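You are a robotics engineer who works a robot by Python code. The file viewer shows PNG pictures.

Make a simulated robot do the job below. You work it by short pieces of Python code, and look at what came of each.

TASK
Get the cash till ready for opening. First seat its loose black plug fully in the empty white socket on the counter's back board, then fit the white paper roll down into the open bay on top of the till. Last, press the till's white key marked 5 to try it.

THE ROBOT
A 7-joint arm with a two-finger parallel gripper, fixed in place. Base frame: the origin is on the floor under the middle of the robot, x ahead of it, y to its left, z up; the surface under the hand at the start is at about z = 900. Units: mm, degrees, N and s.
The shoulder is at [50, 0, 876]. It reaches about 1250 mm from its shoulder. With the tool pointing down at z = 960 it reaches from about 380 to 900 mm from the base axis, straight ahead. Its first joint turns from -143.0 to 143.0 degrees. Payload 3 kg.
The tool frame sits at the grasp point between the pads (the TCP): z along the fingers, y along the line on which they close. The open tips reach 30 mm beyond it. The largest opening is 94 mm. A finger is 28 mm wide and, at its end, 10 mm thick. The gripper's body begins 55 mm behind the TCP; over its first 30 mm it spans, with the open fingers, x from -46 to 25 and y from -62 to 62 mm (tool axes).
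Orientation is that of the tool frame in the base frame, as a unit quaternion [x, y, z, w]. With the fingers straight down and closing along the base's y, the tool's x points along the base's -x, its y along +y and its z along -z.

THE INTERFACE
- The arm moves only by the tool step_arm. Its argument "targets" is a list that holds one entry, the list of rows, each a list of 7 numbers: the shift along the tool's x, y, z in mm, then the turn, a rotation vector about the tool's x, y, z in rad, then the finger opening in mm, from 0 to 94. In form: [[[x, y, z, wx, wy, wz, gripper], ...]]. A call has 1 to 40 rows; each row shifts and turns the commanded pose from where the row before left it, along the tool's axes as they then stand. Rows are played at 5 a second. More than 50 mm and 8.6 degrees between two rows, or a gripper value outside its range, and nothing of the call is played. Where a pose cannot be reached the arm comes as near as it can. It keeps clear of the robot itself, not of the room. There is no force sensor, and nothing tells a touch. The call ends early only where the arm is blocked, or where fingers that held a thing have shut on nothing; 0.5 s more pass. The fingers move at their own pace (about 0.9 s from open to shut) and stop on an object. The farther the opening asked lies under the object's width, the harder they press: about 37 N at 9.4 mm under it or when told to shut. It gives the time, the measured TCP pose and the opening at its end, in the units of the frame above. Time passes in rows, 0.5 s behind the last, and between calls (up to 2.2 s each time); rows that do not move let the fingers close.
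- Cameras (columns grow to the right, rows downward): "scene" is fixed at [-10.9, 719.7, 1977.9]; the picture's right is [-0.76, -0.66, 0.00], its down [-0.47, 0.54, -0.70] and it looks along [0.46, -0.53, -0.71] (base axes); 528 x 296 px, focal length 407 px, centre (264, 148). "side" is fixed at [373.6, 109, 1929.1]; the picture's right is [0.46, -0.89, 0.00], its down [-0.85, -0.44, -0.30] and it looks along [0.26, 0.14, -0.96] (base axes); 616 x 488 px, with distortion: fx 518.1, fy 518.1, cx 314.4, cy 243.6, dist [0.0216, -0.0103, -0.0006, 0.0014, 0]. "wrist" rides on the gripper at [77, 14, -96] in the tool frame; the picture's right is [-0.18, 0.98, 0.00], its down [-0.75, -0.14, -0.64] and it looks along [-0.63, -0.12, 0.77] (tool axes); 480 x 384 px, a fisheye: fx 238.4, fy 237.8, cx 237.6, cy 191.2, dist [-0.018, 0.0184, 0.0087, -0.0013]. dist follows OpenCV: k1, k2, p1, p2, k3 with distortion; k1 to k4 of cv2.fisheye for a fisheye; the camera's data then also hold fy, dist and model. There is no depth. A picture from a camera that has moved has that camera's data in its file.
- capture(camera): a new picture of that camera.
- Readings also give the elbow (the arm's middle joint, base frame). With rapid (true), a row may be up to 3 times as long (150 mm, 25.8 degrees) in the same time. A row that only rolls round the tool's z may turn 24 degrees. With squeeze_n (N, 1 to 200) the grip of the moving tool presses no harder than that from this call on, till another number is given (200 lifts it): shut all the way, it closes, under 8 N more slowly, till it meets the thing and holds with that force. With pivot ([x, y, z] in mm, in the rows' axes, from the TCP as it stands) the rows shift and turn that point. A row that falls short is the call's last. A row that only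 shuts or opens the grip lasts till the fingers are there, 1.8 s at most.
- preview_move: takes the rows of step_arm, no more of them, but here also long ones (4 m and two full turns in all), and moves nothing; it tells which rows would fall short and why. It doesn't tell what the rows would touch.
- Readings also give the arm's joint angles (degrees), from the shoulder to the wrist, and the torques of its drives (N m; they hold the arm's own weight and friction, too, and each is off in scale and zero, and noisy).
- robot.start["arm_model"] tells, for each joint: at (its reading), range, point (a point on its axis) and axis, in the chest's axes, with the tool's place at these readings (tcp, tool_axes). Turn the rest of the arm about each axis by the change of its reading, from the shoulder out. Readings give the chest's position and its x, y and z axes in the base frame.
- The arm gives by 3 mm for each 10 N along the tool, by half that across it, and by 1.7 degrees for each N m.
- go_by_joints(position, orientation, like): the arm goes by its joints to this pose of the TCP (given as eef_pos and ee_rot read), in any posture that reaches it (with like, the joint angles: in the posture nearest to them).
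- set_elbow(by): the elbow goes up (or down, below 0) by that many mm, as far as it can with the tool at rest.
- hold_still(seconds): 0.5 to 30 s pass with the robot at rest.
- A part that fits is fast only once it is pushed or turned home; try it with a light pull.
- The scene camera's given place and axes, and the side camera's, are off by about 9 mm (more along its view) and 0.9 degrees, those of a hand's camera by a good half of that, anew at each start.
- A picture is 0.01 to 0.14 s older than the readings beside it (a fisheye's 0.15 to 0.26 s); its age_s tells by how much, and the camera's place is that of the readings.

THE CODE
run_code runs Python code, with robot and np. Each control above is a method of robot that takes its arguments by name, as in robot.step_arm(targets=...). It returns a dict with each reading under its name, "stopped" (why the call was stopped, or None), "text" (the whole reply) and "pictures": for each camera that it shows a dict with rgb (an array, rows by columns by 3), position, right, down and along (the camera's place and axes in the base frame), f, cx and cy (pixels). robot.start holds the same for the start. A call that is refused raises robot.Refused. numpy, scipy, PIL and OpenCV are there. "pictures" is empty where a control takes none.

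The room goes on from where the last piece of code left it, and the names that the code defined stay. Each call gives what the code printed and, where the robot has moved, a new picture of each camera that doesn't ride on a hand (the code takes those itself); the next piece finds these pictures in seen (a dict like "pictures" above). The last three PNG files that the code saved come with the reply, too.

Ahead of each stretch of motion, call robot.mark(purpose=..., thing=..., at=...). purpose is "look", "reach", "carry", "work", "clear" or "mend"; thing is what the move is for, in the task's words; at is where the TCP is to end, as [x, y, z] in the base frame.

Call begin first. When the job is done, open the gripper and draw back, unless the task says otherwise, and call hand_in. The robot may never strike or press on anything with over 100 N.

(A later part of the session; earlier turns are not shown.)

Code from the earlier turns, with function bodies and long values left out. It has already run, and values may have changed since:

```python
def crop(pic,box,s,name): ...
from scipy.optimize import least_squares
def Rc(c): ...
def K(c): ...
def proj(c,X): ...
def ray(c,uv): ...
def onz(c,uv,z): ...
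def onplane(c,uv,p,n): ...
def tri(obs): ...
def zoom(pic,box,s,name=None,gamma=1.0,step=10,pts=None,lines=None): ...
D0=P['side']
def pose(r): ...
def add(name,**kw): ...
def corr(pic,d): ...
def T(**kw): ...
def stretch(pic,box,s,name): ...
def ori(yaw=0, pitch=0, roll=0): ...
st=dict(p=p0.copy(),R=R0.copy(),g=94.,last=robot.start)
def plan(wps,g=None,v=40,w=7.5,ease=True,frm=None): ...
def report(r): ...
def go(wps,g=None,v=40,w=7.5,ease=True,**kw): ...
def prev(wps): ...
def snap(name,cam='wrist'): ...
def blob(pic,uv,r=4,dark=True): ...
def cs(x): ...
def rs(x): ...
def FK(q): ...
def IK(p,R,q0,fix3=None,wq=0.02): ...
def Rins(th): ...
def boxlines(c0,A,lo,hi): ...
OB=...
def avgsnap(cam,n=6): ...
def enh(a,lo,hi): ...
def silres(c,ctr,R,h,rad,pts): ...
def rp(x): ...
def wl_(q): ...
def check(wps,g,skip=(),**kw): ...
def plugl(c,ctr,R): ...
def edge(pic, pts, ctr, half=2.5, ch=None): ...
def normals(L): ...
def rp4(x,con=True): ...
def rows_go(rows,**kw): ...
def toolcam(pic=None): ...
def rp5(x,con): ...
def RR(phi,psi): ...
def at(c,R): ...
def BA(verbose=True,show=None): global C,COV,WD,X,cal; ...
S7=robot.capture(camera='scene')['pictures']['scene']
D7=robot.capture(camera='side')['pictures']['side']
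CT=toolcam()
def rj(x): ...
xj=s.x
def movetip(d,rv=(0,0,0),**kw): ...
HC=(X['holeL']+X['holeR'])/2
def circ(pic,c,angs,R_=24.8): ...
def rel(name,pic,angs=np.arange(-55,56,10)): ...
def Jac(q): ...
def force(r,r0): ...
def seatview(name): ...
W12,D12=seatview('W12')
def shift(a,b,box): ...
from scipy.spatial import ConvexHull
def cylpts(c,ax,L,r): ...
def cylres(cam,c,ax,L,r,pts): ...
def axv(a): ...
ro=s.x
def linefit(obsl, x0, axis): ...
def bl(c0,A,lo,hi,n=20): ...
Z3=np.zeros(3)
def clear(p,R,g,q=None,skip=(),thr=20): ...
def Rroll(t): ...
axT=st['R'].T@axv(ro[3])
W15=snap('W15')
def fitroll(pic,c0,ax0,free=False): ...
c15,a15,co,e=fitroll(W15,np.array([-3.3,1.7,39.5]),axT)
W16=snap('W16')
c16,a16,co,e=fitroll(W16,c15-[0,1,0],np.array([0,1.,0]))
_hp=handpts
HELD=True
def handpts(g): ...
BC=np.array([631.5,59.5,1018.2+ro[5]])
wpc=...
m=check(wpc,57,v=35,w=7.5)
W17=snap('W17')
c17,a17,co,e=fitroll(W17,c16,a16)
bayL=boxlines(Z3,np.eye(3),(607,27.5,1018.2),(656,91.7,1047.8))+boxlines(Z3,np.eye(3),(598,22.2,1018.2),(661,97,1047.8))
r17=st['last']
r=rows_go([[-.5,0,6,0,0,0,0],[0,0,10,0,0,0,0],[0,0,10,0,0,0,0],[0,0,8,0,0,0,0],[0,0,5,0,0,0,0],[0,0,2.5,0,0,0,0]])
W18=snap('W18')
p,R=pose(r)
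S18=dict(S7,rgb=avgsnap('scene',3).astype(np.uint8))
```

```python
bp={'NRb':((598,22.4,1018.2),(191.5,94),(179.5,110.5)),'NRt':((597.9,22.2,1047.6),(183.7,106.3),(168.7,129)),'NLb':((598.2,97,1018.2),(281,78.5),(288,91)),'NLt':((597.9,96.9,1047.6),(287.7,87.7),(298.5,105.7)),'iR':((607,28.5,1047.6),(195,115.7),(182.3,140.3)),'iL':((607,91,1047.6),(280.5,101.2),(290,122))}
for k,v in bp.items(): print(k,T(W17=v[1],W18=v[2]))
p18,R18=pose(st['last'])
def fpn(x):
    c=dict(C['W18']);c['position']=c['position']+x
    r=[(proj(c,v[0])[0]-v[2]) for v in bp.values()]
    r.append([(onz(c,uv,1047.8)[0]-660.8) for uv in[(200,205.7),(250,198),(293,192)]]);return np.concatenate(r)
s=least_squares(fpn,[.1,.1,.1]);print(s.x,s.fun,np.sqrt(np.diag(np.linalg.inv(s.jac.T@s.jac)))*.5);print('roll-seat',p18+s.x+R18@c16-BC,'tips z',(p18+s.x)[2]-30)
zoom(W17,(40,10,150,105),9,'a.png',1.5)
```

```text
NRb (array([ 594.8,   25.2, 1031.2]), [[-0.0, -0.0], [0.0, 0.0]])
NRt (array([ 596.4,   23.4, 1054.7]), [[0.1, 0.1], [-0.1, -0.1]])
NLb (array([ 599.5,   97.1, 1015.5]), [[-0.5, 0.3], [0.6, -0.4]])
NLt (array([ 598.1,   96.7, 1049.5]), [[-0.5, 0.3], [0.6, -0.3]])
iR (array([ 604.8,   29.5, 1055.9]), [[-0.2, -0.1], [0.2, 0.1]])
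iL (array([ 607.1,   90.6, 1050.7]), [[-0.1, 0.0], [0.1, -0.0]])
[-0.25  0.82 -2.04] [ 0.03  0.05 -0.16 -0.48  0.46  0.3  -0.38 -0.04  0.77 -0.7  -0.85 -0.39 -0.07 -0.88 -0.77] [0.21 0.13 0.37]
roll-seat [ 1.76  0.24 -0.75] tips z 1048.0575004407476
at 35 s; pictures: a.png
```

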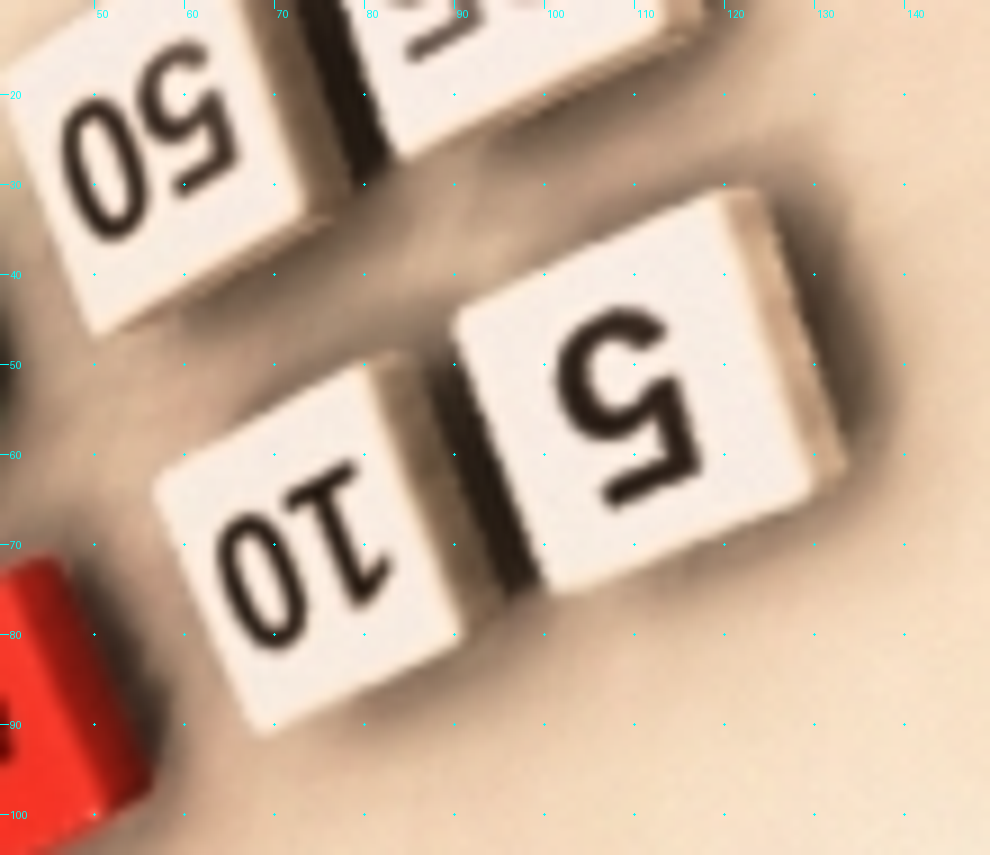

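```python
kc=[T(W17=(89.5,44.7),W0=(210,69.8),D0=(431.3,360.2)),T(W17=(118.7,31),W0=(232,65.7),D0=(414.5,352.3)),T(W17=(130,64),W0=(236.3,86.5),D0=(421.8,336.5)),T(W17=(100.7,76),W0=(215,90.5),D0=(437.8,345))]
for k in kc: print(k)
KC=np.mean([k[0] for k in kc],0);print(KC)
HELD=False;OB['roll']=((609,28,1018),(656,91,1061))
robot.mark(purpose='clear',thing='white paper roll',at=(st['p']+[0,0,30]).tolist())
r=rows_go([[0,0,-2.5,0,0,0,0],[0,0,0,0,0,0,68],[0,0,-10,0,0,0,68],[3,-3,-18,0,0,0,68]])
W19=snap('W19');p,R=pose(r)
zoom(W19,(150,70,330,230),6,'b.png',1.3,lines=[proj(C['W19'],l) for l in cylpts(BC,np.array([0,1.,0]),ro[4],ro[5])],pts=proj(C['W19'],[v[0] for v in bp.values()]))
```

```text
(array([ 526.3,  -45.3, 1030.4]), [[0.2, -0.9], [-0.2, 0.7], [-0.1, 0.1]])
(array([ 525.9,  -15.2, 1031.5]), [[0.7, -1.9], [-0.3, 0.2], [0.6, -0.4]])
(array([ 555.5,  -14.6, 1033.6]), [[0.1, -0.7], [0.0, -0.2], [0.4, -0.4]])
(array([ 555.5,  -44.7, 1032.4]), [[-0.0, -0.7], [-0.1, -0.3], [0.3, -0.5]])
[ 540.8   -29.95 1031.97]
t 36.6 stop None pos [ 627.8   57.3 1107.2] err [1.99 0.84 0.4 ] rot err [ 0.    0.   -0.11] open 67.7
 q [3.4, 7.2, -7.5, 19.8, 14.2, 26.3, -0.5] tq [0.14, -20.23, 4.09, -3.64, -0.01, -0.05, -0.06]
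at 37 s; pictures: scene, side, b.png
```

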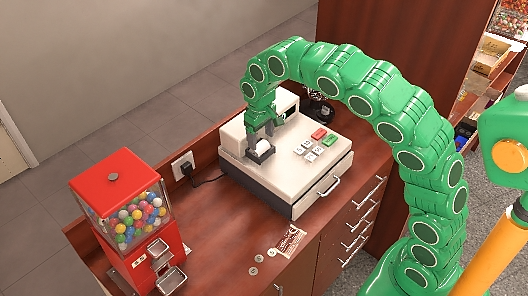

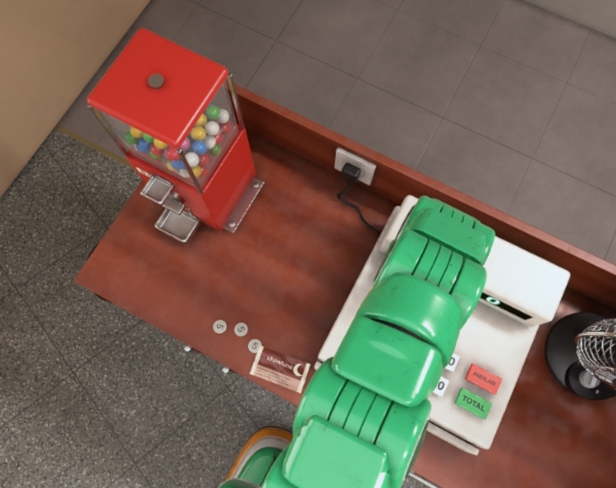

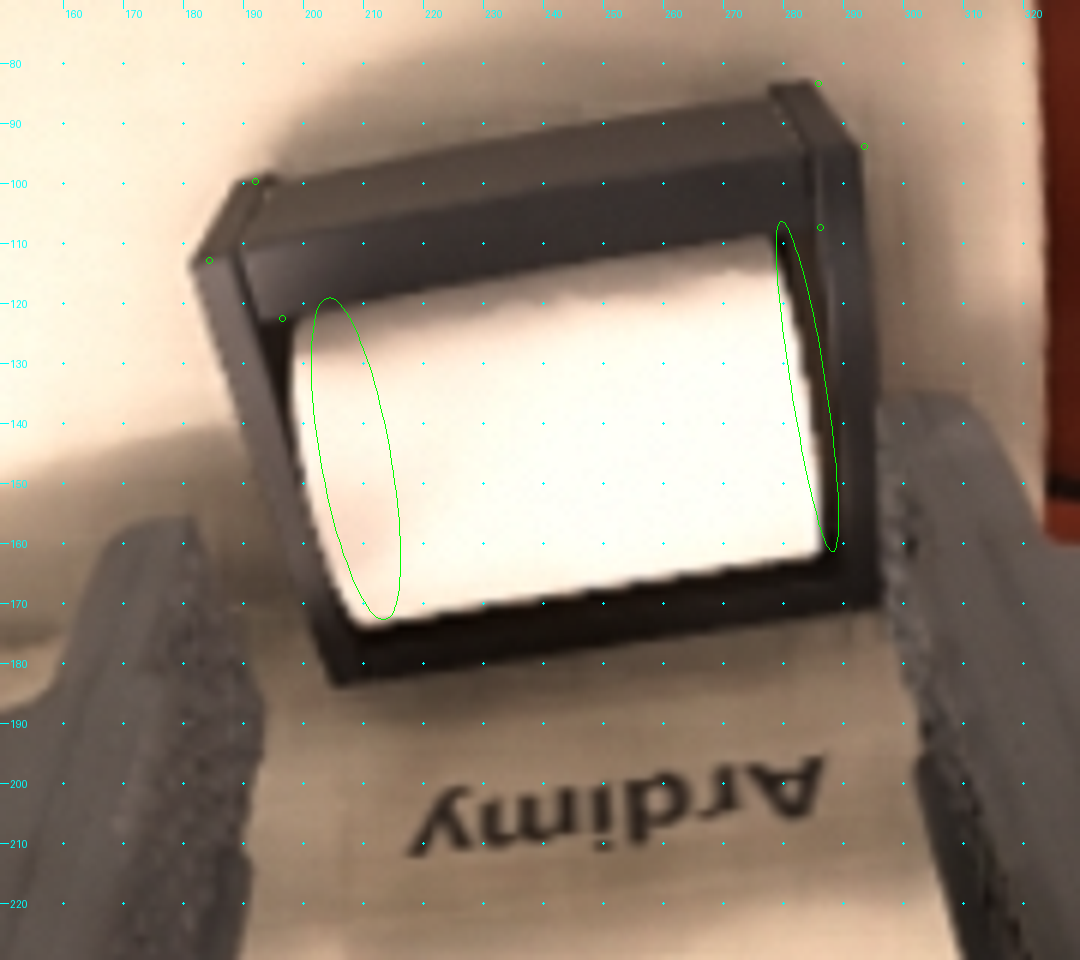

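```python
wpk=[((585,15,1106),ori()),((545,-26,1085),ori()),((540,-30,1071),ori())]
m=check(wpk,68,v=32)
robot.mark(purpose='reach',thing='white key marked 5',at=[540,-30,1071])
r=go(wpk,g=0,v=32);r20=r
W20=snap('W20');crop(W20,(0,0,480,384),2,'a.png');p,R=pose(r)
foot=np.array([[p[0]+a,p[1]+b,1031] for a,b in((-13.5,-12),(13.5,-12),(13.5,12),(-13.5,12),(-13.5,-12))])
zoom(W20,(130,50,310,210),6,'b.png',1.3,lines=[proj(C['W20'],foot)],pts=proj(C['W20'],[k[0] for k in kc]))
```

```text
6 {'fing-roll': 15.4} [ 7.  4. -4. 26.  9. 22. -9.] every row is in reach
t 38.7 stop None pos [ 538.5  -31.6 1070.5] err [-1.5 -1.6 -0.5] rot err [0.11 0.   0.  ] open 0.2
 q [7.1, 3.7, -4.1, 26.1, 9.0, 21.6, -9.5] tq [-0.2, -18.11, 1.48, -3.99, 0.01, 0.02, -0.02]
at 39 s; pictures: scene, side, a.png, b.png
```

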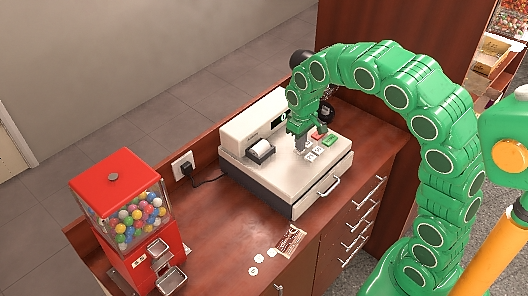

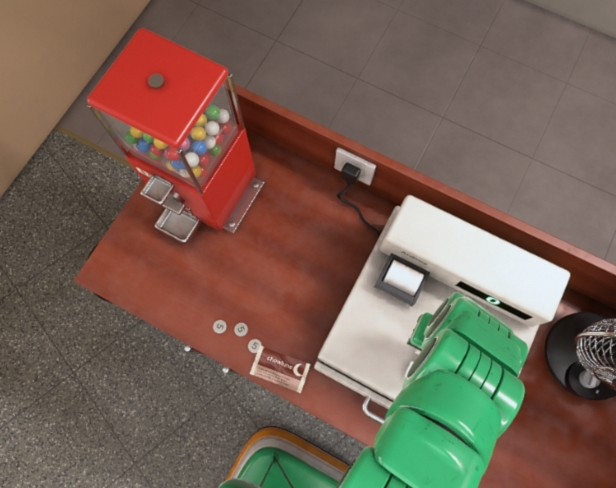

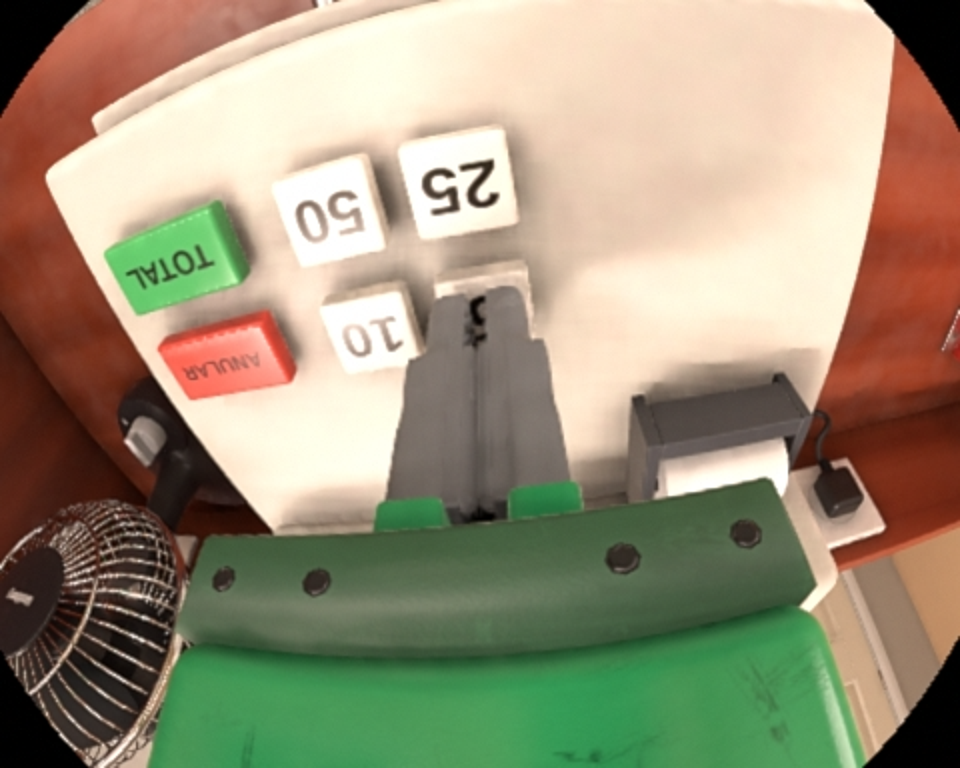

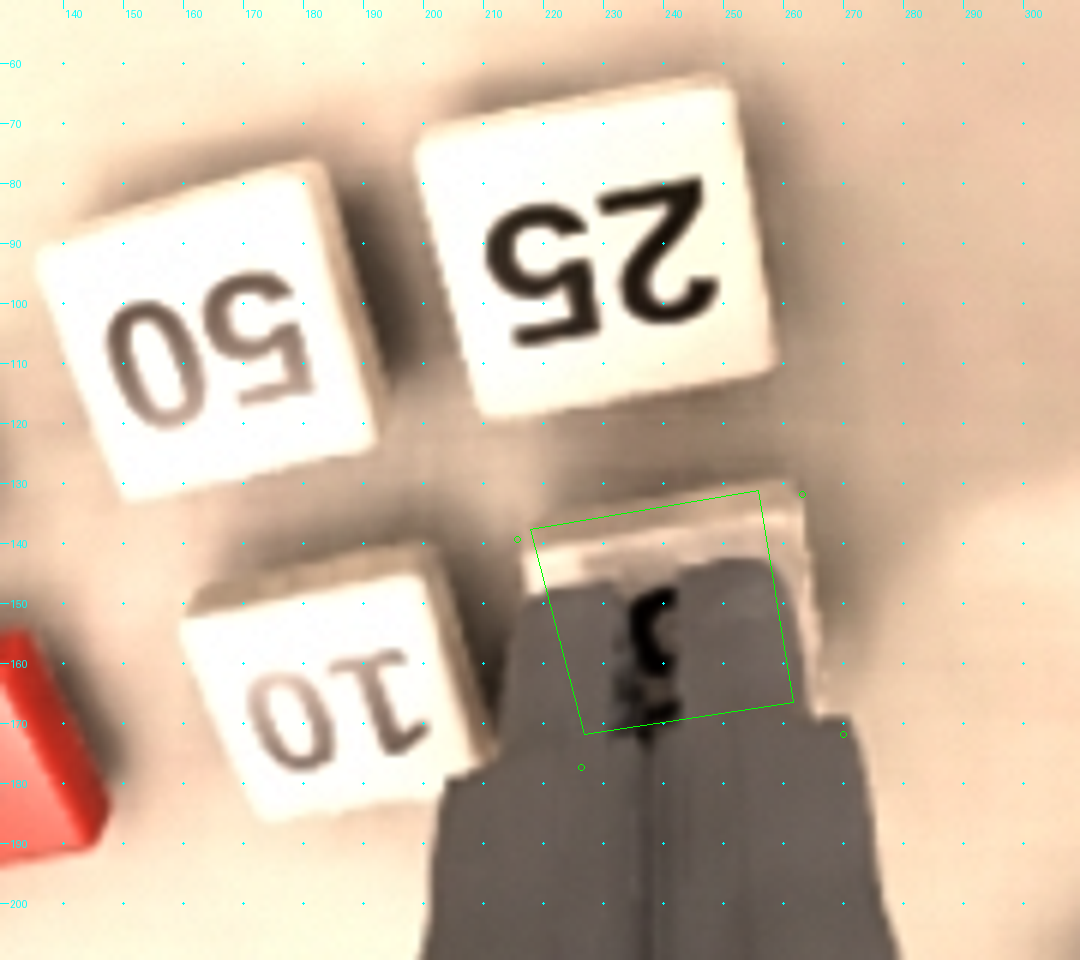

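```python
robot.mark(purpose='work',thing='white key marked 5',at=[542.5,-29,1055])
r=rows_go([[-2.5,1,6,0,0,0,0],[0,0,6,0,0,0,0],[0,0,4,0,0,0,0]]);print(force(r,r20))
W21=snap('W21');D21=robot.capture(camera='side')['pictures']['side']
zoom(W21,(130,50,310,210),5,'b.png',1.3);zoom(D21,(450,270,540,335),8,'c.png',1,step=50)
```

```text
t 39.5 stop None pos [ 540.9  -29.7 1060.3] err [-1.6 -0.7  5.3] rot err [ 0.11 -0.11  0.23] open 0.2
 q [6.7, 4.0, -4.1, 26.3, 9.1, 21.0, -9.3] tq [-0.15, 4.21, 1.28, 9.73, -0.04, 0.24, -0.01]
[  1.67  -0.19 -13.18]
at 40 s; pictures: scene, side, b.png, c.png
```

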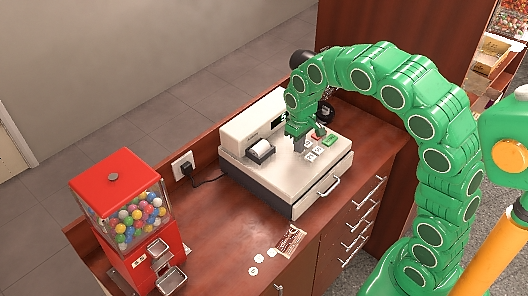

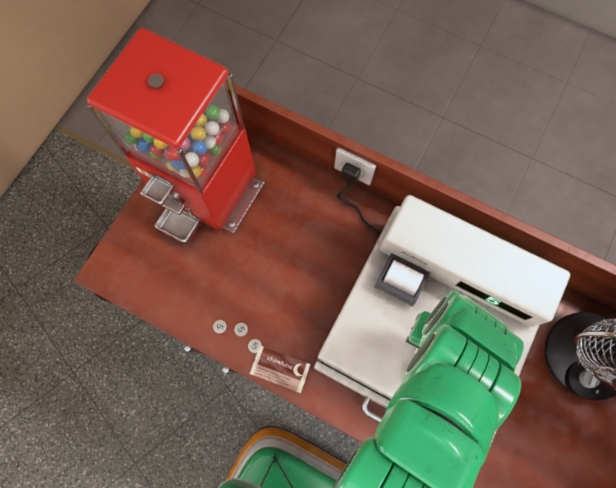

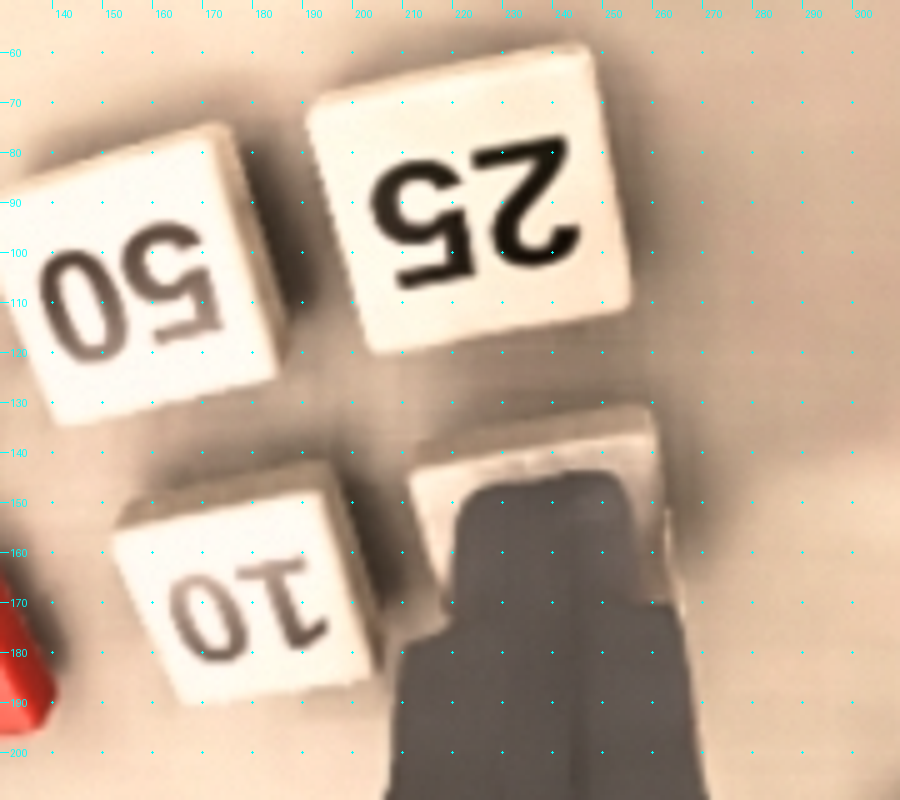

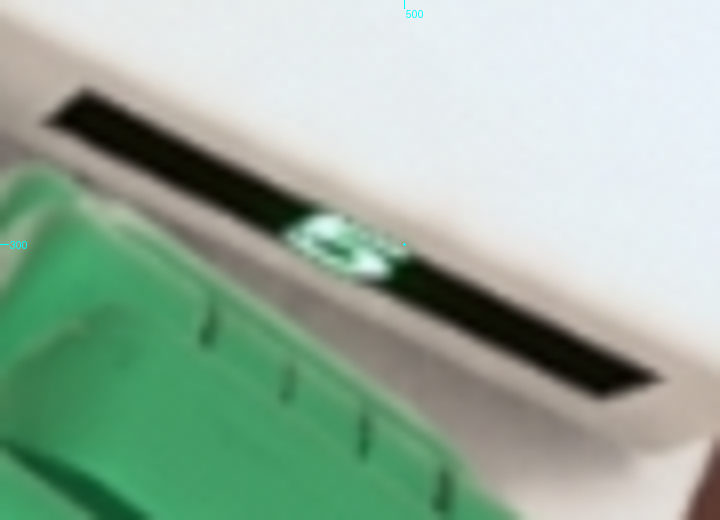

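```python
robot.mark(purpose='clear',thing='white key marked 5',at=(st['p']+[0,0,170]).tolist())
r=rows_go([[0,0,-15,0,0,0,0],[0,0,-30,0,0,0,0],[0,0,-40,0,0,0,0],[0,0,-40,0,0,0,94],[0,0,-30,0,0,0,94],[0,0,-15,0,0,0,94]],squeeze_n=200)
W22=snap('W22');crop(W22,(0,0,480,384),2,'a.png')
D22=dict(D7,rgb=avgsnap('side',3).astype(np.uint8))
zoom(D22,(320,140,445,315),6,'b.png',1,step=50,lines=plugl(C['D0'],HC-[xj[8],0,0],Rins(0))[:12]+[proj(C['D0'],l) for l in cylpts(BC,np.array([0,1.,0]),ro[4],ro[5])])
print('plug',shift(D12,D22,(345,162,358,176)),'gum',shift(D0,D22,(90,30,230,150)),'packet',shift(D0,D22,(210,315,310,395)))
```

```text
t 41.9 stop None pos [ 541.8  -30.2 1226.5] err [-0.7 -1.2  1.5] rot err [ 0.11 -0.11  0.23] open 94.0
 q [9.0, 3.0, -3.8, 19.5, 7.6, 31.0, -7.5] tq [-0.15, -14.86, 2.35, -4.55, 0.0, 0.14, -0.11]
plug [0.22 0.12] gum [-0.01  0.01] packet [ 0.01 -0.01]
at 42 s; pictures: scene, side, a.png, b.png
```

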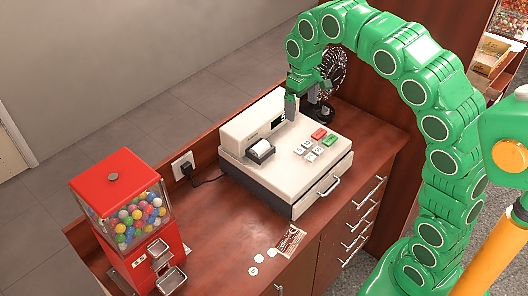

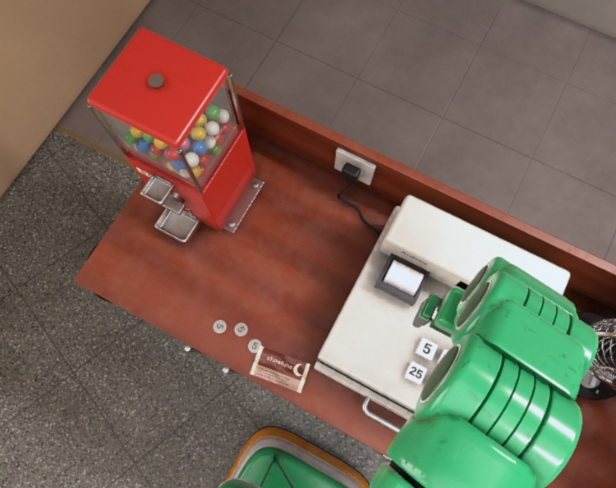

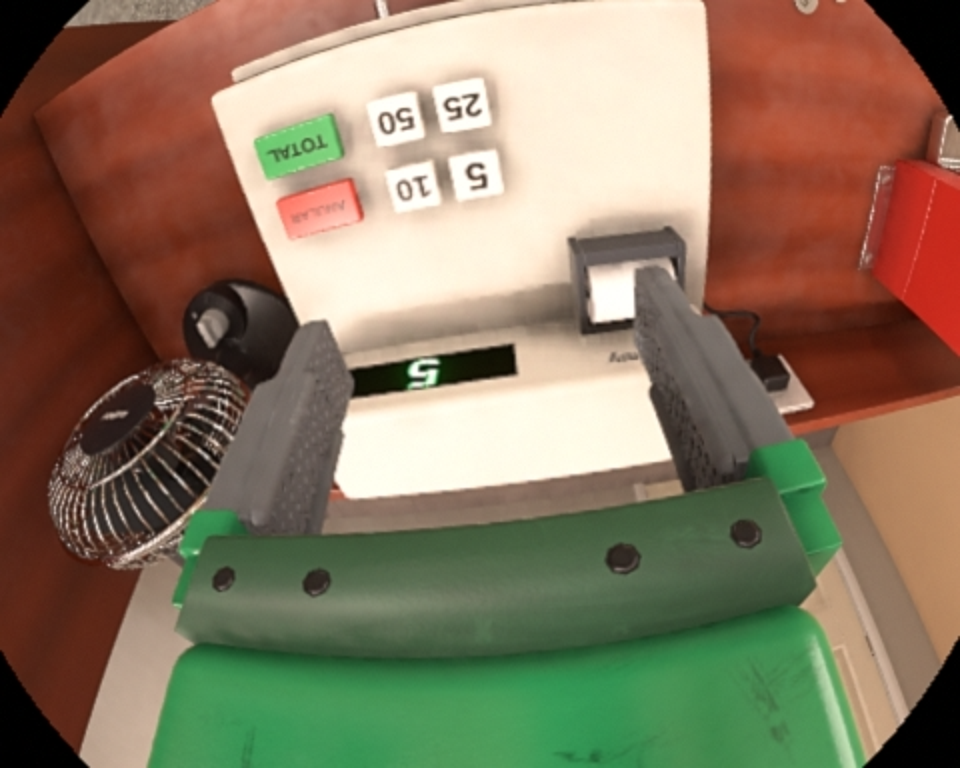

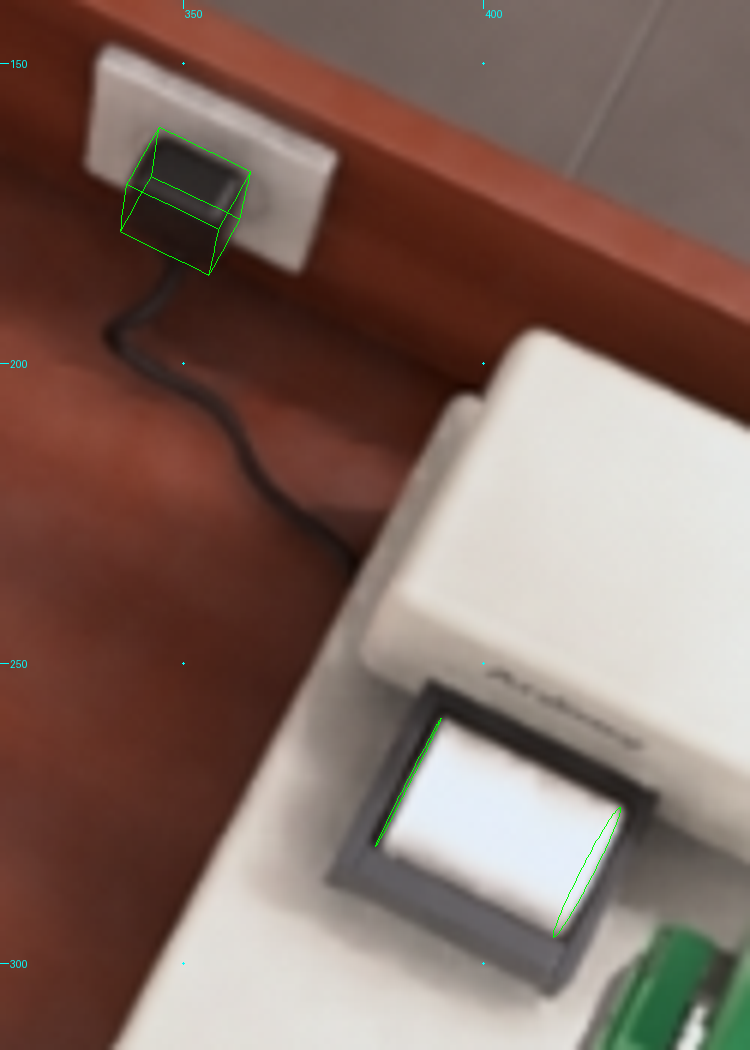

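Request:
hand_in()

```text
Handed in.
```

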